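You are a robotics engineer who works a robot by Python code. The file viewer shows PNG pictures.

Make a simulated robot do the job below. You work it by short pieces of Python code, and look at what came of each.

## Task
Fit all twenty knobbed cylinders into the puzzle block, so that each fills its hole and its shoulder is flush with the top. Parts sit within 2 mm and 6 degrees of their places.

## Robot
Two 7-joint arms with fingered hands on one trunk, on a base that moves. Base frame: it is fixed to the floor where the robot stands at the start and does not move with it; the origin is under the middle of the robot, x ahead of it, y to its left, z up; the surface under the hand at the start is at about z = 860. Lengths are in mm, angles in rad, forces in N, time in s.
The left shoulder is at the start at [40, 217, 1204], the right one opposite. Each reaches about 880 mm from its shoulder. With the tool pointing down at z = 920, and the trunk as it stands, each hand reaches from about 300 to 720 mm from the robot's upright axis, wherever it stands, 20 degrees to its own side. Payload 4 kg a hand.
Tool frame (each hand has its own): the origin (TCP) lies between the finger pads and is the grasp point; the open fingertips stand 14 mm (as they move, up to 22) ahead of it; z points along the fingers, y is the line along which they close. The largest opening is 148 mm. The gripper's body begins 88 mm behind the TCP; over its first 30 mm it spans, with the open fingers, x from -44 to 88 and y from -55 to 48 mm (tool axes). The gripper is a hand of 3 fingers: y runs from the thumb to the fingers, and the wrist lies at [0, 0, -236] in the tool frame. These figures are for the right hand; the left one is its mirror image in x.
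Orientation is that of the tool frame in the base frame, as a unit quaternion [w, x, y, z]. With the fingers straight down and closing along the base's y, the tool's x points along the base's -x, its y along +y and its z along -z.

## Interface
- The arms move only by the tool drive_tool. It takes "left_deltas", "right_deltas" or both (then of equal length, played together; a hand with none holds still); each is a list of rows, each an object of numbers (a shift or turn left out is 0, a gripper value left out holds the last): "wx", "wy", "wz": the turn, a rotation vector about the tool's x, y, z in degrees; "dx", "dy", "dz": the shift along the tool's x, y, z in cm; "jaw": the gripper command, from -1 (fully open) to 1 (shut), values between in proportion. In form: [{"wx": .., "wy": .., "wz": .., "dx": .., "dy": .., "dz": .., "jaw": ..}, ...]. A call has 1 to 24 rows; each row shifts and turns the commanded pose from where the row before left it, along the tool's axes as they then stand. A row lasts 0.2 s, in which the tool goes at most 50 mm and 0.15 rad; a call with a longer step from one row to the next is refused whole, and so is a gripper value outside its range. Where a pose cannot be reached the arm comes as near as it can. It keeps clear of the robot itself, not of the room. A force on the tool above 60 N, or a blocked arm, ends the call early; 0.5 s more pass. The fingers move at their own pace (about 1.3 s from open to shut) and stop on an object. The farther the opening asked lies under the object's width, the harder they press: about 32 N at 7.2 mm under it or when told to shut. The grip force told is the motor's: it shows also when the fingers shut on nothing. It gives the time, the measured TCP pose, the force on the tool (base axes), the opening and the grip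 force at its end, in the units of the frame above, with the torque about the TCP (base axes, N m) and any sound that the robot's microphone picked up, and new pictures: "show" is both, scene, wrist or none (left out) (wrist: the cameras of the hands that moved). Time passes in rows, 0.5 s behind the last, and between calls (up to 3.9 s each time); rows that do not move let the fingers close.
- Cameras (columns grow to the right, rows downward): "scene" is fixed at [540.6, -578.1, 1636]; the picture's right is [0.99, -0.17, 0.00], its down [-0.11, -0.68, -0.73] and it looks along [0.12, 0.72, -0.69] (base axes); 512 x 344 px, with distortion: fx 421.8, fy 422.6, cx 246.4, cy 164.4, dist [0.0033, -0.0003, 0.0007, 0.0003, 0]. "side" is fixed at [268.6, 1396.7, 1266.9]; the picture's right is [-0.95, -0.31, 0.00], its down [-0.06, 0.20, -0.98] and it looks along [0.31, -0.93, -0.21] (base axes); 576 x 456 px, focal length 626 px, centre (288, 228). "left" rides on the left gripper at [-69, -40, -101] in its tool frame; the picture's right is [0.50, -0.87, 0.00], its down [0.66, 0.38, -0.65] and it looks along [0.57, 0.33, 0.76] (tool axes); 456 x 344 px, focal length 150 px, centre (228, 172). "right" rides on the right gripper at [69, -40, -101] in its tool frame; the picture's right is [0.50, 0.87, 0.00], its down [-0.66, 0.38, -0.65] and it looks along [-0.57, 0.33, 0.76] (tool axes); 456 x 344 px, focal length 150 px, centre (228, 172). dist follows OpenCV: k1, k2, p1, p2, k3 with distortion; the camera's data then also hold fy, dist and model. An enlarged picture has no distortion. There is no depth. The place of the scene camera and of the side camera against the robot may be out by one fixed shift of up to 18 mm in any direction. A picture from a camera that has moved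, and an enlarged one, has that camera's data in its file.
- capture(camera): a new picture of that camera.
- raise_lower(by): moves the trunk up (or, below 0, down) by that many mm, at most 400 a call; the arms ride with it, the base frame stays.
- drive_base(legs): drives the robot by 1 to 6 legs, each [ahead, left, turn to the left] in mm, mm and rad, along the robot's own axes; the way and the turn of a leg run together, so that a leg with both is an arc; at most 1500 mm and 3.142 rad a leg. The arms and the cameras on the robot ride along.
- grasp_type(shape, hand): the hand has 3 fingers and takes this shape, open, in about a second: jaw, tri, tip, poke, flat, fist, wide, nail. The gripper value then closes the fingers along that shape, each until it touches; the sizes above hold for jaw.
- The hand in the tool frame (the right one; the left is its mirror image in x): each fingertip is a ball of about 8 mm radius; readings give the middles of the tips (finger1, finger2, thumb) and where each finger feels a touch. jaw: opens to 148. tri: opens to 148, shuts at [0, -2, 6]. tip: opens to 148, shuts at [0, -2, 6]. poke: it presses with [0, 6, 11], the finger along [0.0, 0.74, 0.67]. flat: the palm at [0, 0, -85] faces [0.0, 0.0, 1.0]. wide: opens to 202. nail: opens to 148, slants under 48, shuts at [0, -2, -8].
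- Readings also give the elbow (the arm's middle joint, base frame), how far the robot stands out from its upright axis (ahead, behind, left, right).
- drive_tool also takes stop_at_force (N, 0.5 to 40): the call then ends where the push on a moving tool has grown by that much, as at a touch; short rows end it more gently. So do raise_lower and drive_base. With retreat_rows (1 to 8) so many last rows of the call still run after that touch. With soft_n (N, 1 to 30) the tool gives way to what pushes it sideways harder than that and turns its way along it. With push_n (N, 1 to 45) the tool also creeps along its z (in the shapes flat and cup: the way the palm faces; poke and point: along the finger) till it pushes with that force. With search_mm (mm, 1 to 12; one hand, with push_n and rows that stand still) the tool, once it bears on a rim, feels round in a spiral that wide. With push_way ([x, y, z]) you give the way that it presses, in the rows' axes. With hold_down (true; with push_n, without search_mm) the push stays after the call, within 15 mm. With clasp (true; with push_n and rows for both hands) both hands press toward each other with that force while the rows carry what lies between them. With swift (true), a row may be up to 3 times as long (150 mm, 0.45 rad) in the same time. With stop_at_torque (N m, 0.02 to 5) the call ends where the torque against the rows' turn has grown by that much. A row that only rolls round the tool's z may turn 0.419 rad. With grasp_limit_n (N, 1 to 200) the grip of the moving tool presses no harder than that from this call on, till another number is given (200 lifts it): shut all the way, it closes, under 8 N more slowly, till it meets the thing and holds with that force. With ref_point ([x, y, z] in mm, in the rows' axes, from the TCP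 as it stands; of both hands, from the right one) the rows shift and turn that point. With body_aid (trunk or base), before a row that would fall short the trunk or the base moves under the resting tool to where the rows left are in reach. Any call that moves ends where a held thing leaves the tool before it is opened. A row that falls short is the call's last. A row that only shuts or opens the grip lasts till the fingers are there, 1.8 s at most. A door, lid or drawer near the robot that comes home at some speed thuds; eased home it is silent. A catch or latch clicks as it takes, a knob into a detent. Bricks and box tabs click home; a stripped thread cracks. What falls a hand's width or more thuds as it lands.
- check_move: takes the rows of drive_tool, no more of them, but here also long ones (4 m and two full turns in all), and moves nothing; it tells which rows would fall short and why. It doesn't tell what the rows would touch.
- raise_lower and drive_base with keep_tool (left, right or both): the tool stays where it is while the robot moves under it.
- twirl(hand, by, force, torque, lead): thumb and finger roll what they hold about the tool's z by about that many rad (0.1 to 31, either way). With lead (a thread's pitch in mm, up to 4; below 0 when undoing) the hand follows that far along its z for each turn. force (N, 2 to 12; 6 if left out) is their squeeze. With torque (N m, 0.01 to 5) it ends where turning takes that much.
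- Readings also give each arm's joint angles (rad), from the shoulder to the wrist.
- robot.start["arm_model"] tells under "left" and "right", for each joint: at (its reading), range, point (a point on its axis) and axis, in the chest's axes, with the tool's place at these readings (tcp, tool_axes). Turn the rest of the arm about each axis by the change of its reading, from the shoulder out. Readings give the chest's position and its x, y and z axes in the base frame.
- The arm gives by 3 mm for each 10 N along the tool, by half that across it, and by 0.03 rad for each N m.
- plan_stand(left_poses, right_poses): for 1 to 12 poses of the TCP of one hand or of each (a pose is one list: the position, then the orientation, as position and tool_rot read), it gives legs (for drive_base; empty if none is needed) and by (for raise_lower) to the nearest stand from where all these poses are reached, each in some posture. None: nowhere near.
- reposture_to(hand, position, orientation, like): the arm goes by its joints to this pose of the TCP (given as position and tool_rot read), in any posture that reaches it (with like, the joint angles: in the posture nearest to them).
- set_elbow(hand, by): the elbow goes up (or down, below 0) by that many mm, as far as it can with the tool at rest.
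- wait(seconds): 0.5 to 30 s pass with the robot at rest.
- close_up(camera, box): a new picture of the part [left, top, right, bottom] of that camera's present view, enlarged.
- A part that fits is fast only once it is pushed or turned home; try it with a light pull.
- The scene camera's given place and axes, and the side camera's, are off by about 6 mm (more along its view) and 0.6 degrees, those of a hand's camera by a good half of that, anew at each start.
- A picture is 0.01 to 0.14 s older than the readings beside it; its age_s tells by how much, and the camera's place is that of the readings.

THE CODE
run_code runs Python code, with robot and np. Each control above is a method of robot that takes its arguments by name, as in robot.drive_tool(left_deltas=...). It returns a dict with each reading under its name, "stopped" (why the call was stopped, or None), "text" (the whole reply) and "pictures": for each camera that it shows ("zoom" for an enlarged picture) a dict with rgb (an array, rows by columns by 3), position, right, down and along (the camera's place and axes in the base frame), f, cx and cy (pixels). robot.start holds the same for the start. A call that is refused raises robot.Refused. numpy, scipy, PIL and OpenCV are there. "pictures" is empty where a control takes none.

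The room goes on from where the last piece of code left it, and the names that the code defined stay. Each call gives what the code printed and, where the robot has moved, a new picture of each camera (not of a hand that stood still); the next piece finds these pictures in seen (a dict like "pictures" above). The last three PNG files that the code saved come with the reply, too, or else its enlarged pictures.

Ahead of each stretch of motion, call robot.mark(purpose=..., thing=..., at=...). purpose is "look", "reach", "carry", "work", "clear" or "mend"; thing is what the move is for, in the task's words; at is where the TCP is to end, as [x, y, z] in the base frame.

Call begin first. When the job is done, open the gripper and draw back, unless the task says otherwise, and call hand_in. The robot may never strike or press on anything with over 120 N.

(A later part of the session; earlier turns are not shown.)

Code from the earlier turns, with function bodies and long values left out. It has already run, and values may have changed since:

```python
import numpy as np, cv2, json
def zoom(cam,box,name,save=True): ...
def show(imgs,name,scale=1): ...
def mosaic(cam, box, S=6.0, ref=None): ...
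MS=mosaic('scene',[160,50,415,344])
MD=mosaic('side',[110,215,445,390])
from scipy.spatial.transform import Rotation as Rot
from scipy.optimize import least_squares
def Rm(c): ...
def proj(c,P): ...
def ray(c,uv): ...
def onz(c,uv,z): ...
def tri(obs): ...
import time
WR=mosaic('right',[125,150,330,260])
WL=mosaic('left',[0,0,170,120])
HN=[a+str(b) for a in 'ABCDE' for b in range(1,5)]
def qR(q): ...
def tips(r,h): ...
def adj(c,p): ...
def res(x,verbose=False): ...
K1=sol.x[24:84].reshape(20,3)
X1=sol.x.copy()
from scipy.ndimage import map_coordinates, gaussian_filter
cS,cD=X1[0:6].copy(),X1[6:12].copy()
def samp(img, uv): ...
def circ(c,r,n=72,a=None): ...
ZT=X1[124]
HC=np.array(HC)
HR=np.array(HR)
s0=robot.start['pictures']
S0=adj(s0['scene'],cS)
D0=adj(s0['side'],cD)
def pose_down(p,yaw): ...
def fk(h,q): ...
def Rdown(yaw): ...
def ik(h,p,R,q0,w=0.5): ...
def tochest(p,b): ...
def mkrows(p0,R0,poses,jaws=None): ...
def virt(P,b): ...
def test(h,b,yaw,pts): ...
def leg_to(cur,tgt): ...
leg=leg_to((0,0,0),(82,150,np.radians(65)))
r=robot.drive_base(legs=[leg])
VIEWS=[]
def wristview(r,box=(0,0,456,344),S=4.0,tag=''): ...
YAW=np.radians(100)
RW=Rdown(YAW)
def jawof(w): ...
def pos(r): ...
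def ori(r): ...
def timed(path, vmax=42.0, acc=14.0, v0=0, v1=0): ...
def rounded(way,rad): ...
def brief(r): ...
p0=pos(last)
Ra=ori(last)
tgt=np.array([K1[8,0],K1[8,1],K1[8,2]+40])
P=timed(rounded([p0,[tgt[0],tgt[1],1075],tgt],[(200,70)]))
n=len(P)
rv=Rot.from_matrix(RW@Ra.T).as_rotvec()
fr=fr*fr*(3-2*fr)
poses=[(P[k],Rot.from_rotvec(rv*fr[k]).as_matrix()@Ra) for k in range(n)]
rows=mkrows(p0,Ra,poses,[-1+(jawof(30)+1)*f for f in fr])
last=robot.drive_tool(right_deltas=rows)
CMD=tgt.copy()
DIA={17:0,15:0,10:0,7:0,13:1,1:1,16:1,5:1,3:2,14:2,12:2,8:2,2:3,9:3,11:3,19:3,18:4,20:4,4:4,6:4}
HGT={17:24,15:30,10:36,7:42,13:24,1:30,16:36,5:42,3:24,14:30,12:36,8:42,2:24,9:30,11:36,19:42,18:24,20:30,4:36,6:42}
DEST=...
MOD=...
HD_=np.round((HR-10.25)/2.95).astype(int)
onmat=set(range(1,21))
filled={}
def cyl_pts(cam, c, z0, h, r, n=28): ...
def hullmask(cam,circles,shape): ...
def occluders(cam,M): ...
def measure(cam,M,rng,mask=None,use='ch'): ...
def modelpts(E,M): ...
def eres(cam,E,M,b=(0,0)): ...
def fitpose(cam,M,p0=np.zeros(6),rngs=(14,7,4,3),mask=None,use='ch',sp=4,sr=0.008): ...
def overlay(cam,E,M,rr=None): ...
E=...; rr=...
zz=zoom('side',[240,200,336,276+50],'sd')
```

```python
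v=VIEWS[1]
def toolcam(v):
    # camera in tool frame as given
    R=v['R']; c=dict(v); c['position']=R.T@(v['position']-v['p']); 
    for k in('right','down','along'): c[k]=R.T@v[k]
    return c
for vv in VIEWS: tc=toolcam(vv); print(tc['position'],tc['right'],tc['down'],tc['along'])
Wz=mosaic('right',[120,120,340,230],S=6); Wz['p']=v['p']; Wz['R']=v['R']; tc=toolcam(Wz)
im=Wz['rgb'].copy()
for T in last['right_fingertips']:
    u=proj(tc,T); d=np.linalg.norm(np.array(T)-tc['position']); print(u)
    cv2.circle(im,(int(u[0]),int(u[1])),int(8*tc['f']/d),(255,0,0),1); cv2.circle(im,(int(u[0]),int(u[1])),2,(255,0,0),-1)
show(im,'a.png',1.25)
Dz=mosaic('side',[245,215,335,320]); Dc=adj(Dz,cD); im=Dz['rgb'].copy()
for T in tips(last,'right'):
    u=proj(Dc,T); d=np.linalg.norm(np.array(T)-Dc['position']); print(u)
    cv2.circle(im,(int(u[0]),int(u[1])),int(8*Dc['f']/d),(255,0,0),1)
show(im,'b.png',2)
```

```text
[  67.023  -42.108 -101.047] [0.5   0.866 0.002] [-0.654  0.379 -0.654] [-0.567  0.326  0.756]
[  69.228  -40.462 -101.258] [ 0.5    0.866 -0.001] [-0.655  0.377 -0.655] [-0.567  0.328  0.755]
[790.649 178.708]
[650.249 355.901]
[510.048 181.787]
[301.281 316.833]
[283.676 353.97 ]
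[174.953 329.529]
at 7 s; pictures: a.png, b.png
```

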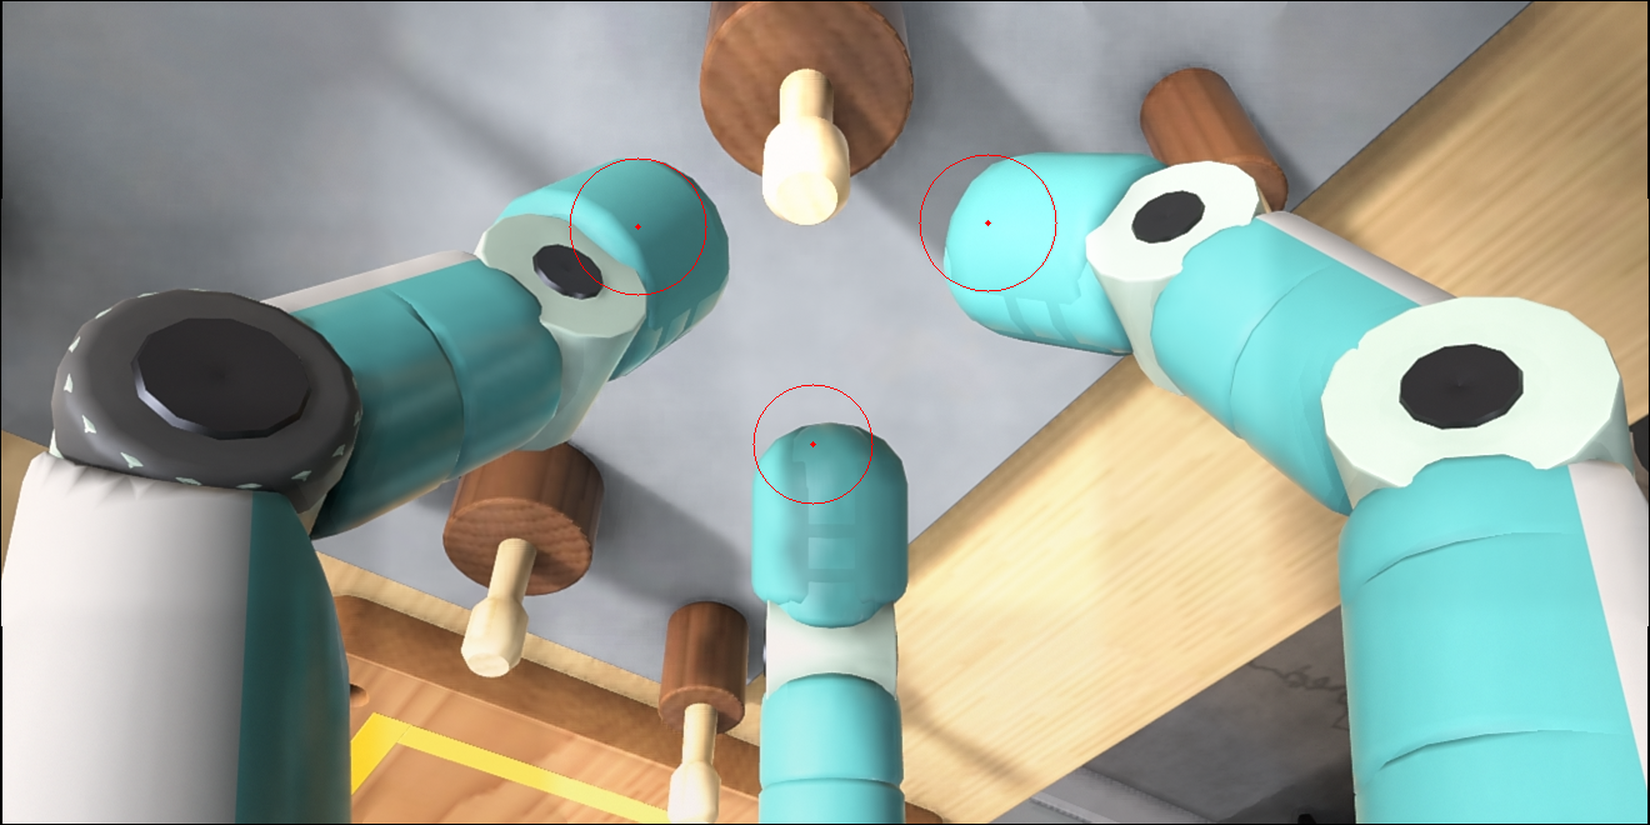

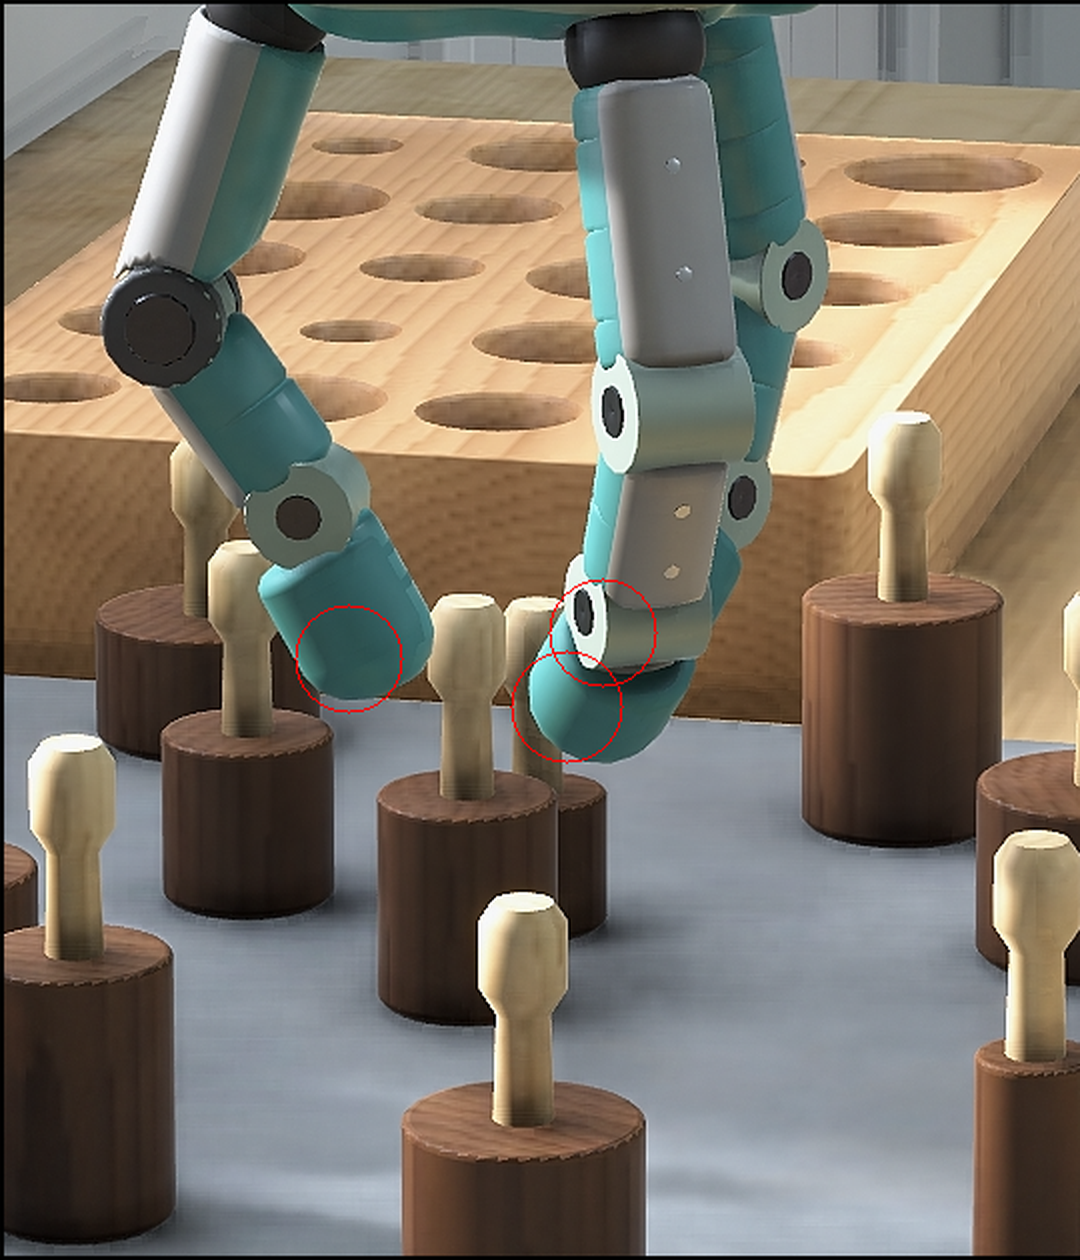

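```python
# mount (camera in tool frame)
MR=np.array([[0.5,0.866,0],[-0.655,0.378,-0.655],[-0.567,0.327,0.756]]); U,_,Vt=np.linalg.svd(MR); MR=U@Vt
MP=np.array([69.2,-40.0,-101.1])-2.5*MR[0]-3.0*MR[1]
def toolpose(c):
    R=Rm(c).T@MR; return c['position']-R@MP,R
c=adj(VIEWS[1],VIEWS[1]['adj']); pt,Rt=toolpose(c); print(pt,np.degrees(Rot.from_matrix(Rt@RW.T).as_rotvec()))
g=np.r_[MOD['C'][8],MOD['zm']+30+32-2]; d=g-pt; print(d)
P=timed(rounded([[0,0,0],[d[0],d[1],-20],d],[(10,10)]),vmax=16,acc=8)
rows=mkrows(np.zeros(3),RW,[(p,RW) for p in P],[jawof(26)]*len(P)); print(len(rows))
robot.mark(purpose='reach',thing='knobbed cylinder',at=(pos(last)+d).tolist())
last=robot.drive_tool(right_deltas=rows); brief(last); CMD=CMD+d
v=wristview(last,(0,0,456,260),tag='at9'); p,E,rr=fitpose(v,MOD); v['adj']=p; print(p,len(E),np.median(np.abs(rr))); print(toolpose(adj(v,p))[0],g)
Wz=mosaic('right',[170,110,290,220],S=6); show(Wz['rgb'],'a.png',1.5)
Dz=mosaic('side',[255,250,325,335]); show(Dz['rgb'],'b.png',2)
```

```text
[602.45  397.547 975.43 ] [ 0.147  0.272 -0.095]
[  0.518   4.062 -42.43 ]
5
t 8.8 stop None p [606.2 403.9 933.5] rot [ 0.07  0.09 -0.02] F [0.1, -0.4, 0.6] w 26.3 gf 0.1 q [1.539, 1.122, -1.635, 1.866, -2.168, 1.785, 1.148] el [659.7, 126.7, 1197.4]
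[-0.061 -6.051 -4.241  0.002  0.002 -0.002 -0.958  0.   ] 328 0.3103465409145683
[602.839 400.946 933.25 ] [602.968 401.61  933.   ]
at 9 s; pictures: scene, right, side, a.png, b.png
```

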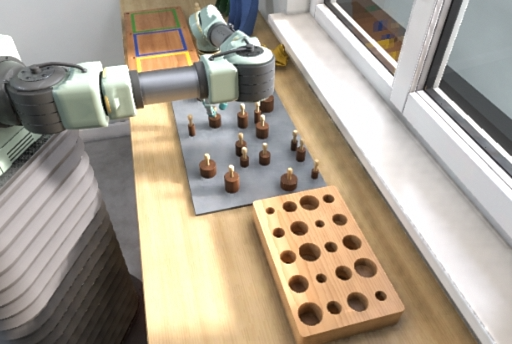

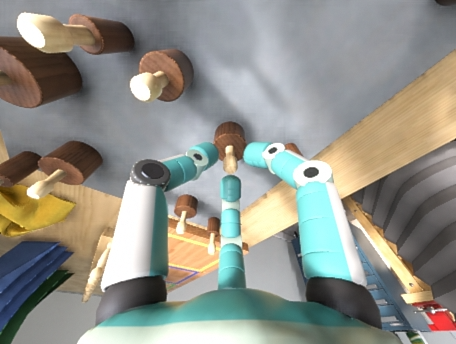

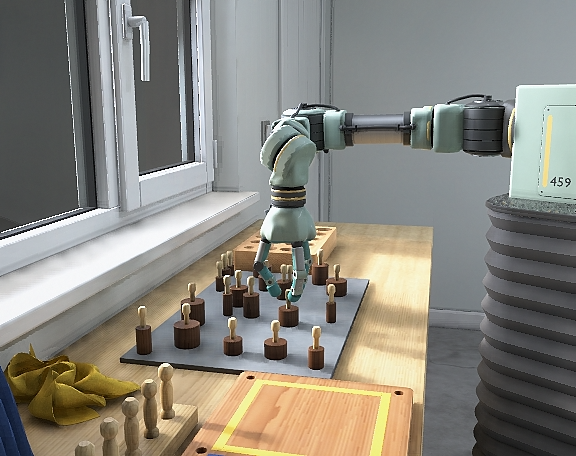

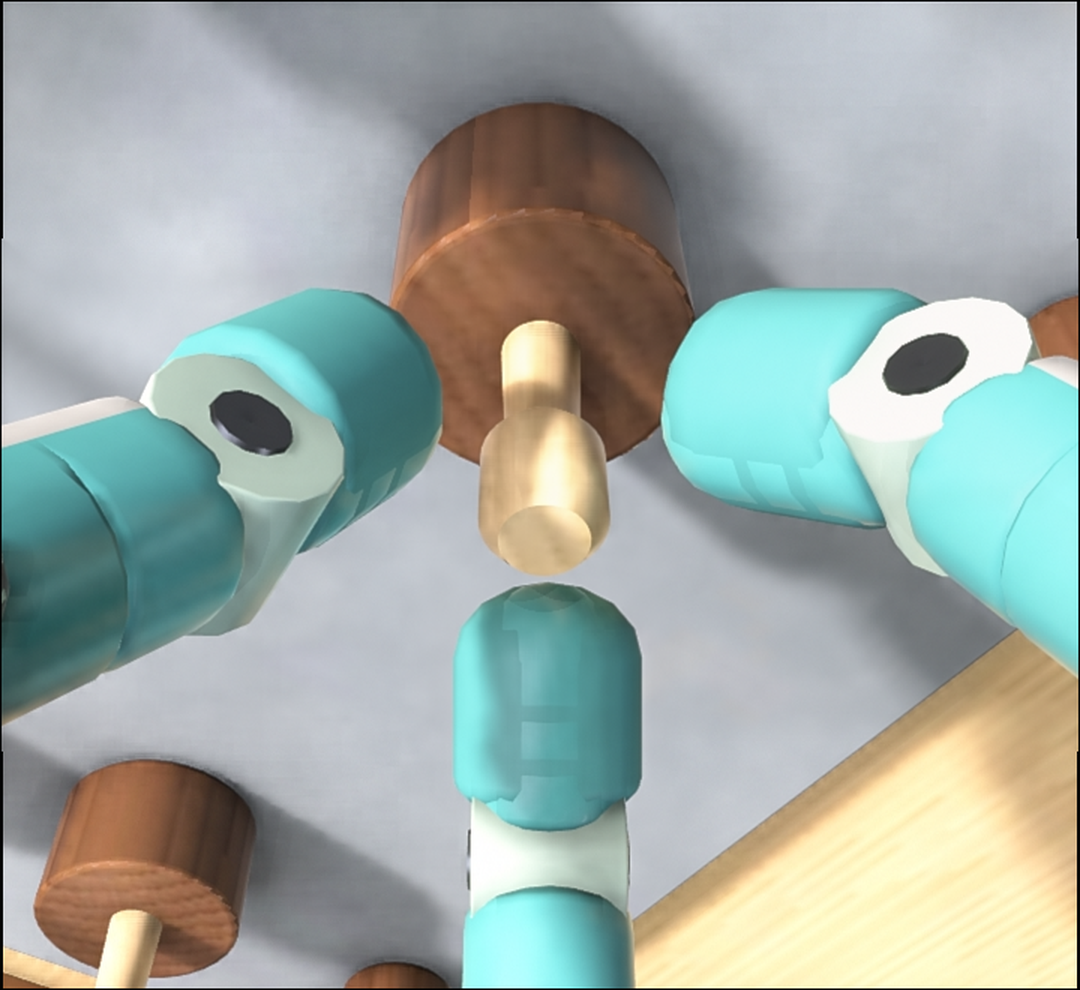

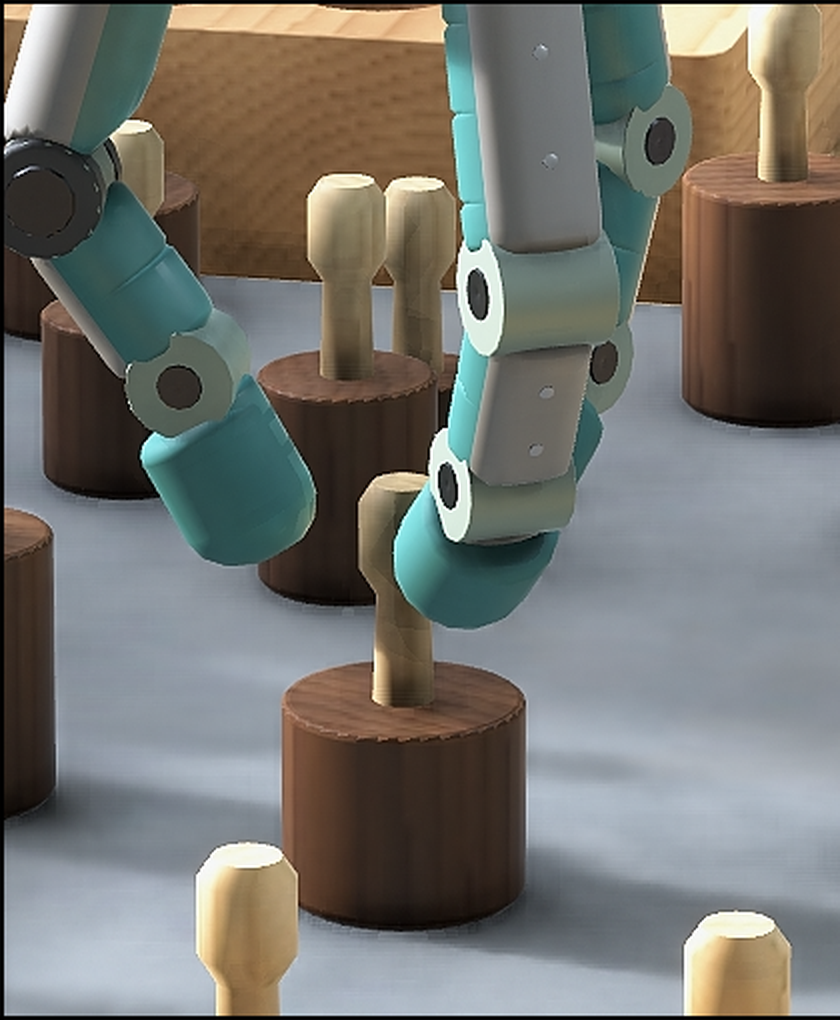

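```python
rows=mkrows(np.zeros(3),RW,[(np.array([0.1,0.6,-3.]),RW)],[jawof(26)])+[dict(jaw=1.0)]
last=robot.drive_tool(right_deltas=rows,grasp_limit_n=10); print(last['text']); CMD=CMD+[0.1,0.6,-3]
v=wristview(last,(0,0,456,260),tag='grip9'); p,E,rr=fitpose(v,MOD); v['adj']=p; print(p,len(E),np.median(np.abs(rr))); print(toolpose(adj(v,p))[0],g)
Wz=mosaic('right',[170,110,290,220],S=6); show(Wz['rgb'],'a.png',1.2)
Dz=mosaic('side',[255,250,325,335]); show(Dz['rgb'],'b.png',2)
```

```text
t: 10.4
left_position: [-10.2, 591.6, 1197.6]
left_tool_rot: [-0.001, -0.536, 0.844, -0.001]
left_ft_force: [-0.4, 0.6, 0.6]
left_torque: [0.04, 0.0, -0.02]
left_width: 148.0
left_gripper_force: 0.0
left_shape: jaw
left_fingertips: [[-70.8, 40.5, 5.6], [70.8, 41.6, 6.3], [-0.1, -82.2, 5.8]]
left_joint angles: [2.121, 0.967, -1.464, 2.037, -1.963, 2.45, -1.333]
left_elbow: [-269.4, 573.1, 1329.4]
right_position: [605.7, 405.2, 930.6]
right_tool_rot: [0.0, 0.766, -0.643, -0.001]
right_ft_force: [0.6, 0.0, -0.1]
right_torque: [0.0, 0.01, 0.01]
right_width: 8.9
right_gripper_force: 10.0
right_shape: jaw
right_fingertips: [[11.7, 6.7, 5.1], [-10.8, 6.0, 5.0], [0.1, -11.3, 5.6]]
right_touch: [[6.4, 2.8, 4.8], [-5.8, 4.1, 5.1], [0.2, -5.7, 5.9]]
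right_joint angles: [1.534, 1.119, -1.635, 1.862, -2.168, 1.778, 1.152]
right_elbow: [661.8, 129.2, 1197.3]
right joints allow a turn about the tool's z of: [1.92, -4.189]
trunk travel left (down, up): [-375.0, 131.0]
robot x, y, heading: [80.2, 151.8, 1.135]
stands out: [506.0, 276.0, 568.0, 602.0]
chest position: [83.4, 152.6, 1203.6]
chest axes: [[0.4245, 0.9054, -0.0038], [-0.9054, 0.4245, 0.0003], [0.0019, 0.0033, 1.0]]
[ 0.89  -4.934 -3.814  0.004  0.002 -0.002 -0.828  0.   ] 325 0.39432566360341903
[602.59  401.77  930.583] [602.968 401.61  933.   ]
at 10 s; pictures: scene, right, side, a.png, b.png
```

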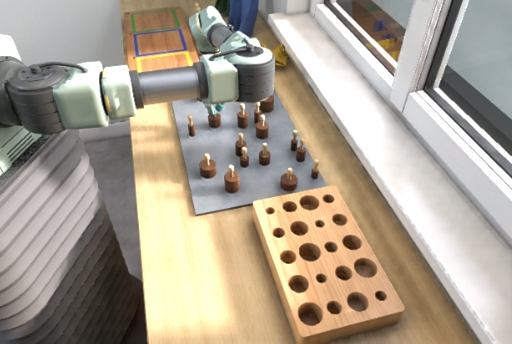

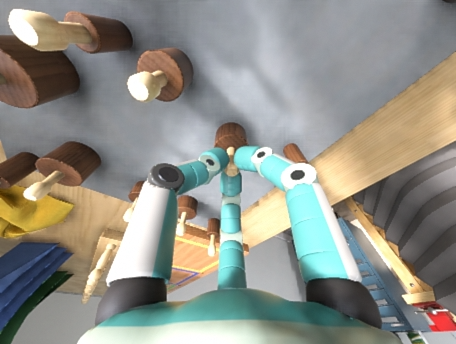

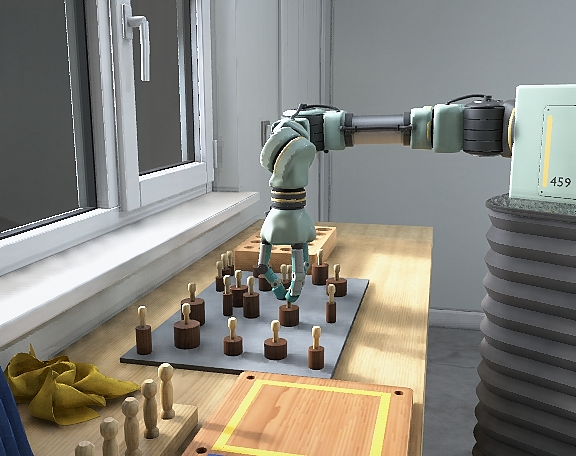

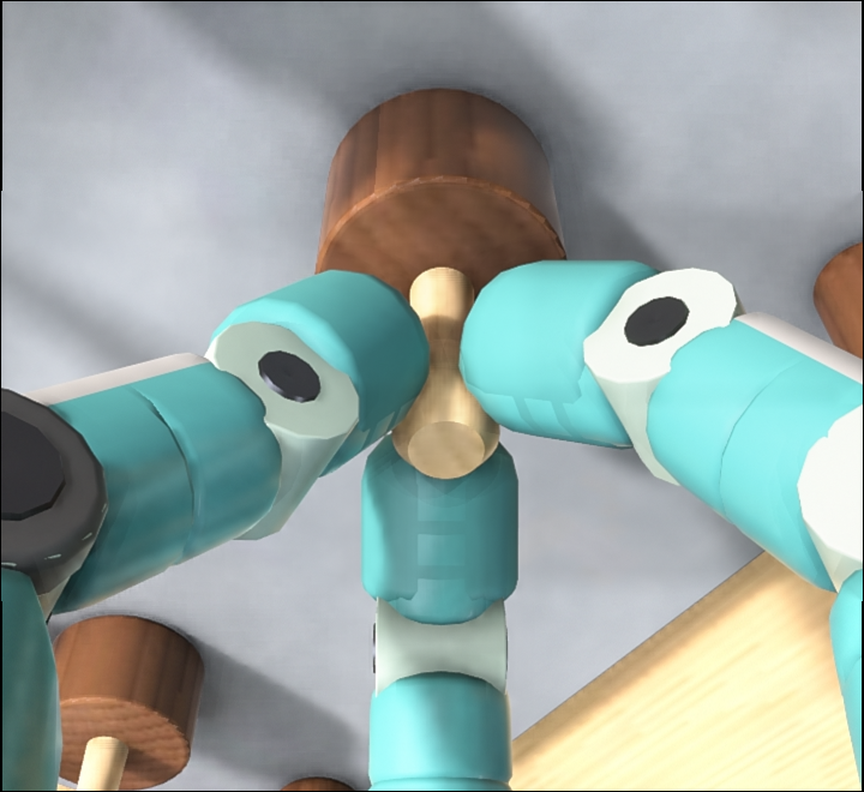

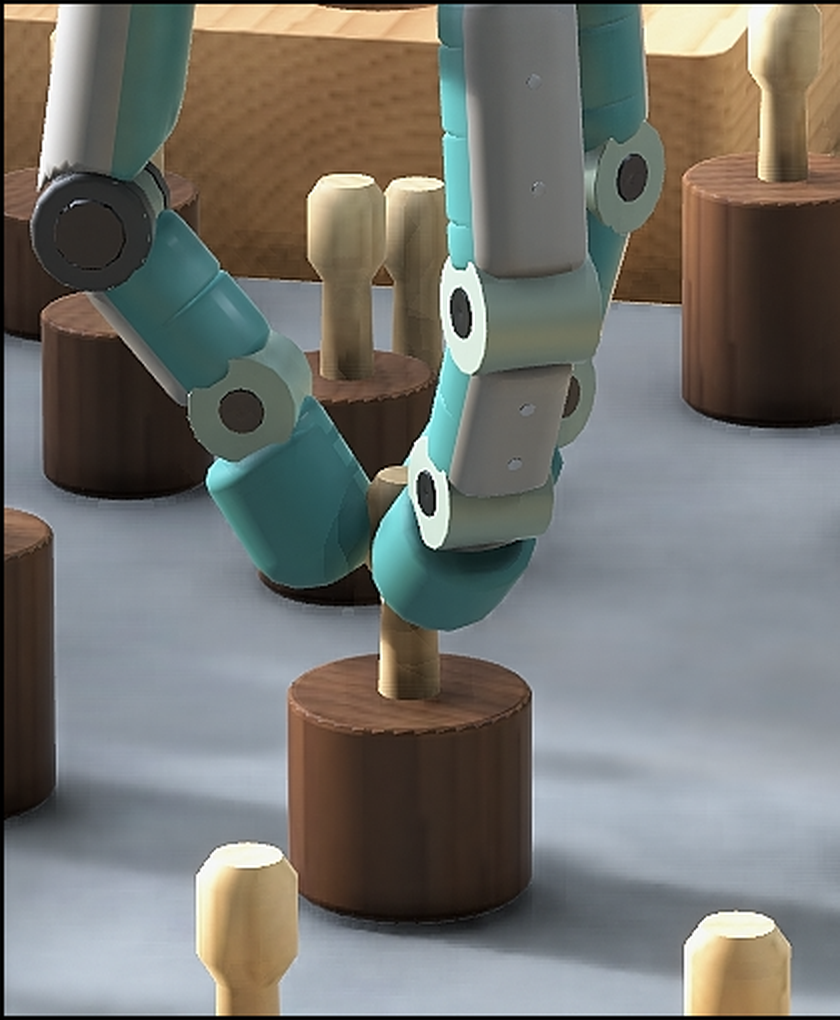

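```python
def obstacles(skip=None):
    O=[]
    for i in onmat:
        if i==skip: continue
        c=MOD['C'][i-1]; O.append((c,MOD['rc'][DIA[i]],MOD['zm']+HGT[i],i)); O.append((c,6.5,MOD['zm']+HGT[i]+32,i))
    for j in filled: O.append((MOD['H'][j],6.5,MOD['zt']+32,HN[j]))
    return O
def dense(p0,P):
    Q=np.vstack([p0,P]); return np.vstack([np.linspace(Q[k],Q[k+1],8) for k in range(len(Q)-1)])
def clear_held(path,r,drop,skip=None):
    best=(999,None)
    for c,ro,zt,name in obstacles(skip):
        dh=np.hypot(*(path[:,:2]-c).T)-r-ro; dz=path[:,2]-drop-zt
        d=np.where(dz>0,np.hypot(np.maximum(dh,0),dz),dh).min()
        if d<best[0]: best=(round(d,1),name)
    return best
def smooth(n,a=0,b=None):
    b=n if b is None else b
    f=np.clip((np.arange(1,n+1)-a)/max(1,(b-a)),0,1); return f*f*(3-2*f)
def arch(pa,pb,ztop,za,zb,vmax=46,acc=13):
    # straight up to za, over at ztop, straight down from zb
    pa=np.array(pa,float); pb=np.array(pb,float); L=np.linalg.norm((pb-pa)[:2]); h=min(110,L/2)
    return timed(rounded([pa,[pa[0],pa[1],ztop],[pb[0],pb[1],ztop],pb],[(ztop-za,h),(h,ztop-zb)]),vmax,acc)
ST=dict(p=toolpose(adj(v,v['adj']))[0],yaw=YAW)   # believed tool pose in the model frame
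def go(P,yaws,jaws=None,**kw):
    global last,RW
    rows=mkrows(ST['p'],Rdown(ST['yaw']),[(P[k],Rdown(yaws[k])) for k in range(len(P))],jaws)
    assert len(rows)<=24,len(rows)
    if kw.pop('check',True):
        t=robot.check_move(right_deltas=rows)['text']
        assert t.startswith('every row is in reach'),t
    last=robot.drive_tool(right_deltas=rows,**kw)
    ST['p']=np.array(P[-1],float); ST['yaw']=yaws[-1]; RW=Rdown(ST['yaw']); brief(last); return last
i=9; j=HN.index(DEST[i]); drop=26.4+HGT[i]; onmat.discard(i)
tgt=np.r_[MOD['H'][j],MOD['zt']+12+drop]
P=arch(ST['p'],tgt,975+drop,915+drop,935+drop); n=len(P)
print(n,clear_held(dense(ST['p'],P),MOD['rc'][DIA[i]],drop,i))
YB=np.radians(125)
robot.mark(purpose='carry',thing='knobbed cylinder',at=[float(tgt[0]),float(tgt[1]),float(MOD['zt']+26.4)])
go(P,ST['yaw']+(YB-ST['yaw'])*smooth(n,3,n-3)); print(last['right_fingertips'],last.get('right_touch'))
v=wristview(last,(0,0,456,260),tag='D1'); show(v['rgb'],'a.png',0.9)
Sz=mosaic('scene',[260,225,345,310]); show(Sz['rgb'],'b.png',2)
```

```text
18 (np.float64(28.8), 19)
t 14.6 stop None p [ 703.8 -153.2  979.2] rot [-0.05  0.15 -0.18] F [0.4, 0.5, 0.2] w 8.5 gf 10.3 q [1.649, 2.382, -1.517, 1.686, -2.32, 2.079, -0.88] el [439.9, -245.2, 1187.0]
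[[10.2, 6.3, 4.9], [-10.8, 6.0, 5.0], [0.1, -11.3, 5.6]] [[6.2, 2.4, 5.7], [-6.1, 3.9, 4.8], [-0.3, -6.5, 5.9]]
at 15 s; pictures: scene, right, side, a.png, b.png
```

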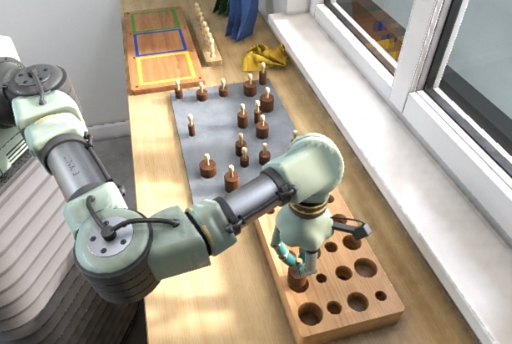

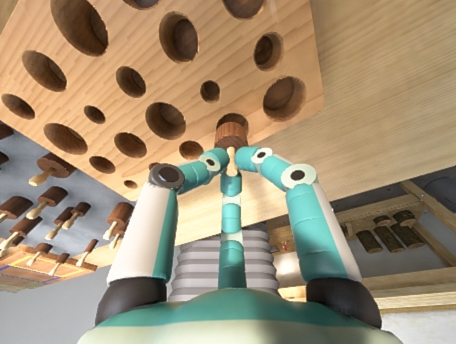

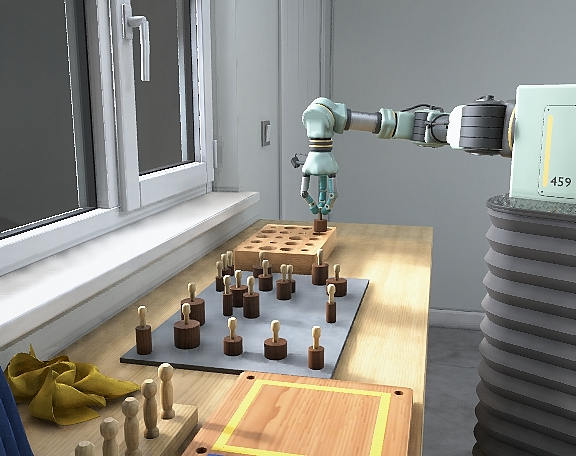

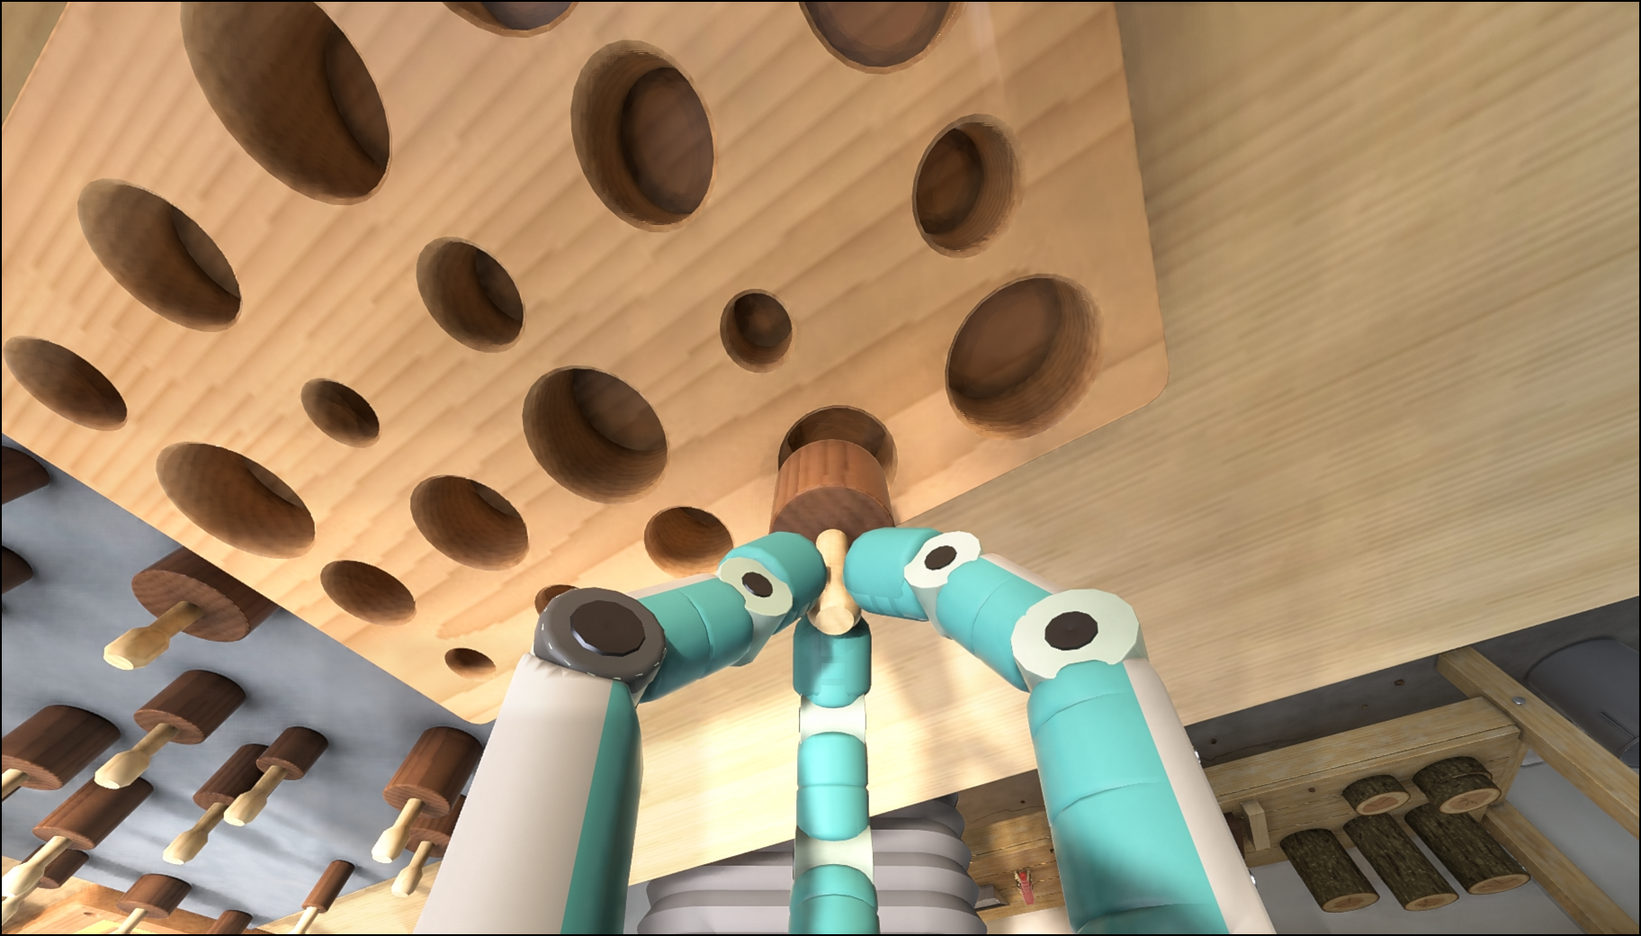

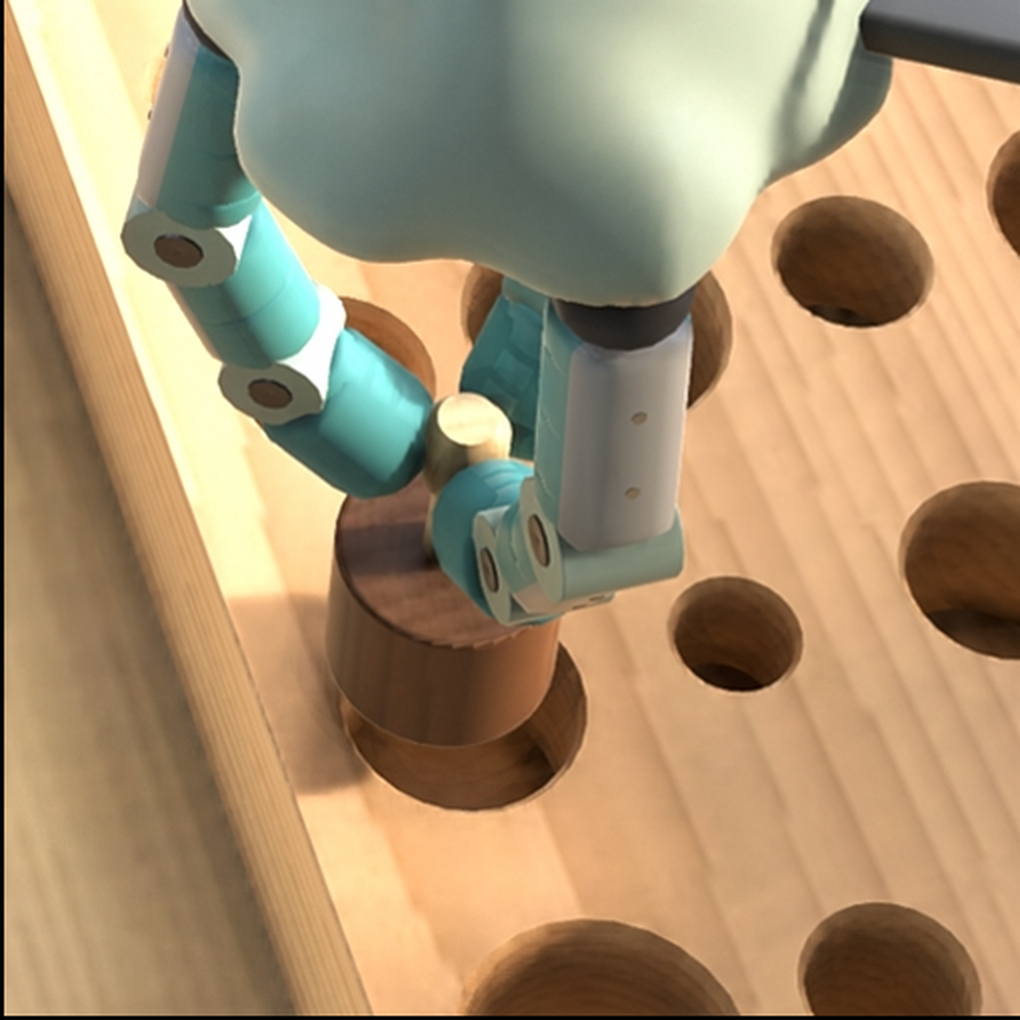

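```python
def handmask(v):
    # fingers and held thing in a wrist view, as a polygon in raw pixel coordinates
    s=v['f']/149.8; o=np.array([v['cx']-228*s,v['cy']-172*s])
    m=np.zeros(v['rgb'].shape[:2],np.uint8)
    poly=np.array([(100,344),(112,250),(140,165),(150,152),(185,140),(205,136),(208,116),(256,116),(258,136),(280,140),(330,155),(345,200),(372,290),(372,344)])*s+o
    cv2.fillPoly(m,[poly.astype(np.int32)],1); return m
v=VIEWS[-1]; p,E,rr=fitpose(v,MOD,p0=np.r_[0,-4,-3,0,0,0.],rngs=(22,12,6,3),mask=handmask(v)); v['adj']=p; print(p,len(E),np.median(np.abs(rr)),toolpose(adj(v,p))[0],ST['p'])
allc=set(range(1,21))
BV=[(MS,np.r_[cS,0,0],allc,None,'ch'),(MD,np.r_[cD,0,0],allc,None,'ch'),(WR,np.r_[X1[12:18],0,0],allc,None,'ch'),(WL,np.r_[X1[18:24],0,0],allc,None,'c')]
BV+=[(VIEWS[0],VIEWS[0]['adj'],allc,None,'c'),(VIEWS[1],VIEWS[1]['adj'],allc,None,'c'),(VIEWS[2],VIEWS[2]['adj'],allc,None,'c'),(VIEWS[4],VIEWS[4]['adj'],allc-{9},handmask(VIEWS[4]),'ch')]
def pack(M): return np.r_[M['C'].ravel(),M['H'].ravel(),M['zm'],M['zt'],M['rc'],M['rh']]
def unpack(x): return dict(C=x[:40].reshape(20,2).copy(),H=x[40:80].reshape(20,2).copy(),zm=x[80],zt=x[81],rc=x[82:87].copy(),rh=x[87:92].copy())
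def bundle(BV,M,iters=2):
    global onmat
    keep=set(onmat); x0=pack(M); x=np.r_[x0,np.concatenate([b[1] for b in BV])]
    for it in range(iters):
        Es=[]
        for k,b in enumerate(BV):
            onmat=set(b[2]); c=b[0]
            if 'g' not in c: c['g']=gaussian_filter(c['rgb'].astype(np.float32),(0.8,0.8,0))
            Es.append(measure(adj(c,x[92+8*k:100+8*k]),unpack(x),3.5,b[3],b[4]))
        def f(x):
            M_=unpack(x); o=[eres(adj(b[0],x[92+8*k:100+8*k]),Es[k],M_,x[98+8*k:100+8*k]) for k,b in enumerate(BV)]
            return np.concatenate(o+[(x[:92]-x0)/3.0,x[92:].reshape(-1,8)[:,6:].ravel()/0.7,(x[92:].reshape(-1,8)[:,:6]-np.array([b[1][:6] for b in BV])).ravel()/np.tile([8,8,8,.01,.01,.01],len(BV))])
        s=least_squares(f,x,loss='cauchy',f_scale=0.6,x_scale='jac',max_nfev=25); x=s.x
    onmat=keep; k0=0
    for k,E in enumerate(Es): print(k,len(E),np.median(np.abs(s.fun[k0:k0+len(E)])).round(2),x[92+8*k:100+8*k]); k0+=len(E)
    return unpack(x),x[92:].reshape(-1,8)
t0=time.time(); M2,PV=bundle(BV,MOD); print(time.time()-t0)
print((M2['C']-MOD['C']).round(2).T,(M2['H']-MOD['H']).round(2).T,M2['zm'],M2['zt'],M2['rc'],M2['rh'],sep='\n')
```

```text
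[-4.704  2.61  -3.453  0.001  0.001 -0.004 -0.554  0.429] 1039 0.3981255730597628 [ 696.302 -150.377  978.963] [ 700.072 -155.291  981.735]
0 1891 0.18 [ -3.069  11.972 -11.777   0.003   0.009   0.003  -0.03   -0.629]
1 1655 0.21 [ 5.309 16.179 -3.824 -0.005 -0.003 -0.003  0.433 -0.186]
2 1542 0.16 [-10.207  -4.057  -1.963   0.     -0.001  -0.001  -0.13   -0.404]
3 197 0.29 [-12.1     3.154   0.732   0.001   0.001   0.002   0.059  -0.   ]
4 336 0.23 [-4.064 -0.077 -0.98   0.001  0.002 -0.003  0.152  0.   ]
5 431 0.24 [-0.826  0.282 -1.967  0.001  0.001 -0.002 -0.037 -0.   ]
6 360 0.29 [-1.018 -0.903 -3.688  0.001  0.002 -0.003 -0.032 -0.   ]
7 1058 0.21 [-4.109 -1.006 -2.196 -0.     0.001 -0.005  0.035 -0.265]
8.777594804763794
[[-3.82 -2.25 -0.83  0.57  1.84  1.34  0.31 -0.46 -1.99 -3.43  0.16 -1.09 -0.91 -0.21  1.61  1.3   1.83  0.66 -2.12 -3.26]
 [ 9.4   8.8   8.88  9.07  9.87  7.2   6.14  5.79  6.21  5.72  4.85  3.81  3.35  3.    3.66  2.53  1.61  0.71  1.73  2.95]]
[[-1.13 -0.12  0.79  1.68 -1.16 -0.05  0.87  1.7  -1.16 -0.12  0.83  1.67 -1.16 -0.01  0.83  1.64 -0.98 -0.06  0.78  1.73]
 [-0.06 -0.06  0.04  0.04 -1.06 -1.04 -1.03 -1.05 -2.16 -2.21 -2.17 -2.07 -3.17 -3.31 -3.32 -3.21 -4.49 -4.48 -4.36 -4.37]]
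870.5709227215343
911.4644539052948
[ 8.86  11.803 14.812 17.825 20.825]
[10.72  13.737 16.747 19.705 22.729]
at 15 s; pictures: none, as the robot has not moved
```

```python
WR['p']=np.array(robot.start['right_position']); WR['R']=qR(robot.start['right_tool_rot'])
HS_=dict(k=1.0)
HG0=dict(HGT)
def modelpts(E,M):
    ish=E[:,0]>0; i=E[:,1].astype(int); d=E[:,2].astype(int)
    c=np.where(ish[:,None],M['H'][i],M['C'][i]); r=np.where(ish,M['rh'][d],M['rc'][d]); z=np.where(ish,M['zt'],M['zm'])+E[:,4]*M.get('hk',1.0)
    return np.c_[c[:,0]+r*np.cos(E[:,3]),c[:,1]+r*np.sin(E[:,3]),z]
MP0=np.array([69.2,-40.0,-101.1]); MR0=MR.copy(); MPk=MP.copy()
def pack(M): return np.r_[M['C'].ravel(),M['H'].ravel(),M['zm'],M['zt'],M['rc'],M['rh'],M.get('hk',1.0)]
def unpack(x): return dict(C=x[:40].reshape(20,2).copy(),H=x[40:80].reshape(20,2).copy(),zm=x[80],zt=x[81],rc=x[82:87].copy(),rh=x[87:92].copy(),hk=x[92])
def bundle(BV,M,iters=2):
    global onmat
    keep=set(onmat); x0=pack(M); N=96; x=np.r_[x0,0,0,0,np.concatenate([b[1] for b in BV])]
    for it in range(iters):
        Es=[]
        for k,b in enumerate(BV):
            onmat=set(b[2]); c=b[0]
            if 'g' not in c: c['g']=gaussian_filter(c['rgb'].astype(np.float32),(0.8,0.8,0))
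            Es.append(measure(adj(c,x[N+8*k:N+8+8*k]),unpack(x),3.5,b[3],b[4]))
        def f(x,vb=False):
            M_=unpack(x); V=x[N:].reshape(-1,8); o=[]; pr=[]
            MRx=MR0@Rot.from_rotvec(x[93:96]).as_matrix()
            for k,b in enumerate(BV):
                c=adj(b[0],V[k]); e=eres(c,Es[k],M_,V[k,6:])/0.5; o.append(np.sign(e)*np.sqrt(np.log1p(e*e))*0.5)
                if 'p' in b[0]:
                    R=Rm(c).T@MRx; pt=c['position']-R@MPk
                    pr+=[(pt-b[0]['p'])/1.2,Rot.from_matrix(R@b[0]['R'].T).as_rotvec()/0.002]
                    if vb: print(k,pt-b[0]['p'],Rot.from_matrix(R@b[0]['R'].T).as_rotvec())
            return np.concatenate(o+pr+[x[93:96]/0.005,V[:,6:].ravel()/0.7,(x[:92]-x0[:92])/50])
        s=least_squares(f,x,x_scale='jac',max_nfev=40); x=s.x
    onmat=keep; f(x,True); print('mount rot',x[93:96])
    return unpack(x),x[N:].reshape(-1,8),x[93:96]
BV=[(b[0],PV[k])+b[2:] for k,b in enumerate(BV)]
M3,PV3,mr=bundle(BV,M2); print(PV3)
print(M3['C'].round(1).T,M3['H'].round(1).T,M3['zm'],M3['zt'],M3['rc'],M3['rh'],M3['hk'],sep='\n')
```

```text
2 [-0.46  -0.852 -0.052] [-0.001  0.001  0.   ]
4 [ 1.01   0.06  -0.092] [-0.     0.    -0.001]
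5 [ 0.13  -0.401 -0.159] [-0.     0.001 -0.   ]
6 [-0.303  0.951 -0.127] [0.001 0.001 0.001]
7 [-0.453  0.247  0.46 ] [ 0.001 -0.001  0.001]
mount rot [0.    0.002 0.003]
[[  6.006  13.255 -13.957   0.003   0.009   0.008   0.031  -0.627]
 [  4.955  10.022  -4.712  -0.005  -0.003   0.003   0.555  -0.179]
 [ -2.748  -5.409  -2.969   0.     -0.002   0.004  -0.086  -0.407]
 [ -6.881   1.015  -0.86    0.002   0.001   0.007   0.139  -0.   ]
 [  0.821  -3.049  -1.966   0.001   0.002   0.002   0.207  -0.   ]
 [  3.155  -0.583  -2.349   0.001   0.001   0.003   0.056   0.   ]
 [  2.979  -1.803  -3.894   0.001   0.001   0.002   0.09    0.   ]
 [  2.304   0.345  -2.624  -0.      0.001   0.      0.102  -0.243]]
[[508.9 579.7 647.5 731.3 781.  766.7 726.6 682.8 604.8 536.3 729.5 659.9 662.2 715.  802.6 810.1 828.6 757.5 618.8 566.4]
 [565.8 546.1 555.3 548.1 597.6 456.9 395.8 387.9 406.4 371.7 335.5 269.8 225.7 226.4 263.  221.  151.5 133.3 147.2 211.1]]
[[ 688.2  734.   779.7  825.5  693.9  739.7  785.5  831.3  699.6  745.4  791.2  836.9  705.4  751.1  796.9  842.6  711.   756.8  802.6  848.4]
 [  27.7   32.    36.2   40.4  -34.1  -29.8  -25.6  -21.4  -95.8  -91.5  -87.3  -83.1 -157.6 -153.3 -149.1 -144.9 -219.3 -215.  -210.8 -206.6]]
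870.8350811049206
911.5469384916455
[ 8.805 11.749 14.748 17.755 20.751]
[10.7   13.697 16.696 19.657 22.659]
0.9944264606510588
at 15 s; pictures: none, as the robot has not moved
```

```python
MOD=M3; MR=MR0@Rot.from_rotvec(mr).as_matrix(); MP=MPk.copy(); cS=PV3[0,:6]; cD=PV3[1,:6]; S=adj(MS,cS); D=adj(MD,cD)
VIEWS[4]['adj']=PV3[7]
def tealmask(c):
    g=c['g']; m=(g[...,1]>g[...,0]-4)&(g[...,1]>g[...,2]-12)
    return cv2.dilate(m.astype(np.uint8),np.ones((7,7),np.uint8)).astype(np.float32)
def heldpts(x,r,a,z):
    Rt=Rot.from_rotvec([x[3],x[4],0]).as_matrix()
    return x[:3]+np.c_[r*np.cos(a),r*np.sin(a),z]@Rt.T,Rt
def fitheld(cams,i,x0,rngs=(9,5,3,2.5),sig=(3,3,1.5,0.03,0.03)):
    r=MOD['rc'][DIA[i]]; h=HGT[i]*MOD['hk']; x=np.array(x0,float); sig=np.array(sig,float)
    for c in cams:
        if 'g' not in c: c['g']=gaussian_filter(c['rgb'].astype(np.float32),(0.8,0.8,0))
        if 'tm' not in c: c['tm']=tealmask(c)
    for rng in rngs:
        Ms=[]
        for c in cams:
            Rt=Rot.from_rotvec([x[3],x[4],0]).as_matrix(); vv=Rt.T@(c['position']-x[:3]); d=np.hypot(*vv[:2]); a0=np.arctan2(vv[1],vv[0]); al=np.arccos(r/d)
            ab=a0+np.linspace(-al,al,40)[2:-2]; zs=np.linspace(2,h-2,16); zk=np.linspace(h+2,h+12,8)
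            a=np.r_[ab,np.full(16,a0+al),np.full(16,a0-al),ab]; z=np.r_[np.full(36,0.6),zs,zs,np.full(36,h-0.5)]; ty=np.r_[np.zeros(36),np.ones(32),np.zeros(36)]
            wt=np.r_[np.ones(68),np.full(36,0.4)]
            P,_=heldpts(x,r,a,z); T=np.where(ty[:,None]>0,[0,0,1.],np.c_[-np.sin(a),np.cos(a),0*a])@Rt.T
            uv=proj(c,P); t=proj(c,P+0.05*T)-uv; nrm=np.c_[t[:,1],-t[:,0]]; nrm/=np.linalg.norm(nrm,axis=1,keepdims=True)
            s=np.arange(-rng,rng+.01,0.25); Q=uv[:,None,:]+s[None,:,None]*nrm[:,None,:]
            I=np.log(samp(c['g'],Q)+12); gr=np.linalg.norm(gaussian_filter(np.gradient(I,axis=1)*4,(0,1.5,0)),axis=2)
            k=np.argmax(gr*np.exp(-0.5*(s/(1.2*rng))**2),1); gm=gr[np.arange(len(k)),k]; e=uv+s[k][:,None]*nrm
            ok=(gm>0.035)&(k>0)&(k<len(s)-1)&(samp(c['tm'],e)<0.01)
            Ms.append((a[ok],z[ok],e[ok],nrm[ok],wt[ok]))
        def f(x):
            o=[((proj(c,heldpts(x,r,m[0],m[1])[0])-m[2])*m[3]).sum(1)*m[4] for c,m in zip(cams,Ms)]
            sc=max(0.6,rng/5); o=np.concatenate(o)/sc
            return np.r_[np.sign(o)*np.sqrt(np.log1p(o*o)),(x-x0)/sig]
        x=least_squares(f,x,x_scale=[1,1,1,.02,.02]).x
    st=[]; ims=[]
    for c,m in zip(cams,Ms):
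        e=((proj(c,heldpts(x,r,m[0],m[1])[0])-m[2])*m[3]).sum(1); st.append((len(e),int((np.abs(e)<1).sum())))
        im=c['rgb'].copy(); a=np.linspace(0,6.283,60)
        for zz in(0.6,h-0.5):
            for u in proj(c,heldpts(x,r,a,np.full(60,zz))[0]): cv2.circle(im,(int(u[0]),int(u[1])),0,(0,255,0),-1)
        u=proj(c,heldpts(x,0,np.zeros(1),np.array([h+32.]))[0])[0]; cv2.circle(im,(int(u[0]),int(u[1])),1,(255,0,0),-1)
        u=proj(c,x[:3]+[0,0,h*0.7]); w=int(48*c['f']/np.linalg.norm(x[:3]-c['position']))
        ims.append(cv2.warpAffine(im,np.array([[200/w,0,200-u[0]*200/w],[0,200/w,200-u[1]*200/w]]),(400,400),flags=cv2.INTER_CUBIC))
    return x,st,np.hstack(ims)
def fixedzoom(cam,P):
    ref=S0 if cam=='scene' else D0; u=proj(ref,P); H_,W_=ref['rgb'].shape[:2]; w,h=W_/6,H_/6
    l=float(np.clip(u[0]-w/2,0,W_-w)); t=float(np.clip(u[1]-h/2,0,H_-h))
    z=robot.close_up(camera=cam,box=[l,t,l+w,t+h])['pictures']['zoom']
    return adj(z,cS if cam=='scene' else cD)
def wristzoom(v):
    z=robot.close_up(camera='right',box=[193,108,269,165.3])['pictures']['zoom']; c=adj(v,v['adj'])
    for k in('position','right','down','along'): z[k]=c[k]
    return z
S0=adj(s0['scene'],cS); D0=adj(s0['side'],cD)
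v=VIEWS[4]; pt,Rt=toolpose(adj(v,v['adj'])); print(pt,np.degrees(Rot.from_matrix(Rt@RW.T).as_rotvec()))
x0=np.r_[pt-[0,0,drop],0,0]
cams=[wristzoom(v),fixedzoom('scene',x0[:3]+[0,0,20]),fixedzoom('side',x0[:3]+[0,0,20])]
for sub in([0,1,2],[0,1],[0,2],[1,2]):
    x,st,im=fitheld([cams[k] for k in sub],9,x0); print(sub,x[:3]-np.r_[MOD['H'][j],MOD['zt']],np.degrees(x[3:]),st,'tool',x[:3]-pt)
    if len(sub)==3: show(im,'a.png',1.3); xh=x
```

```text
[ 703.347 -152.953  979.66 ] [-0.018  0.1   -0.15 ]
[0, 1, 2] [-3.051  3.889  9.418] [-1.034 -1.11 ] [(99, 81), (89, 60), (92, 56)] tool [ -0.986  -0.761 -58.696]
[0, 1] [-2.942  3.93   9.703] [-0.373 -1.234] [(101, 78), (88, 64)] tool [ -0.878  -0.719 -58.411]
[0, 2] [-3.061  3.932  9.34 ] [-0.585 -1.364] [(100, 80), (94, 62)] tool [ -0.997  -0.717 -58.773]
[1, 2] [-3.482  3.507  9.274] [-1.121  0.119] [(89, 62), (92, 72)] tool [ -1.418  -1.143 -58.839]
at 15 s; pictures: a.png
```

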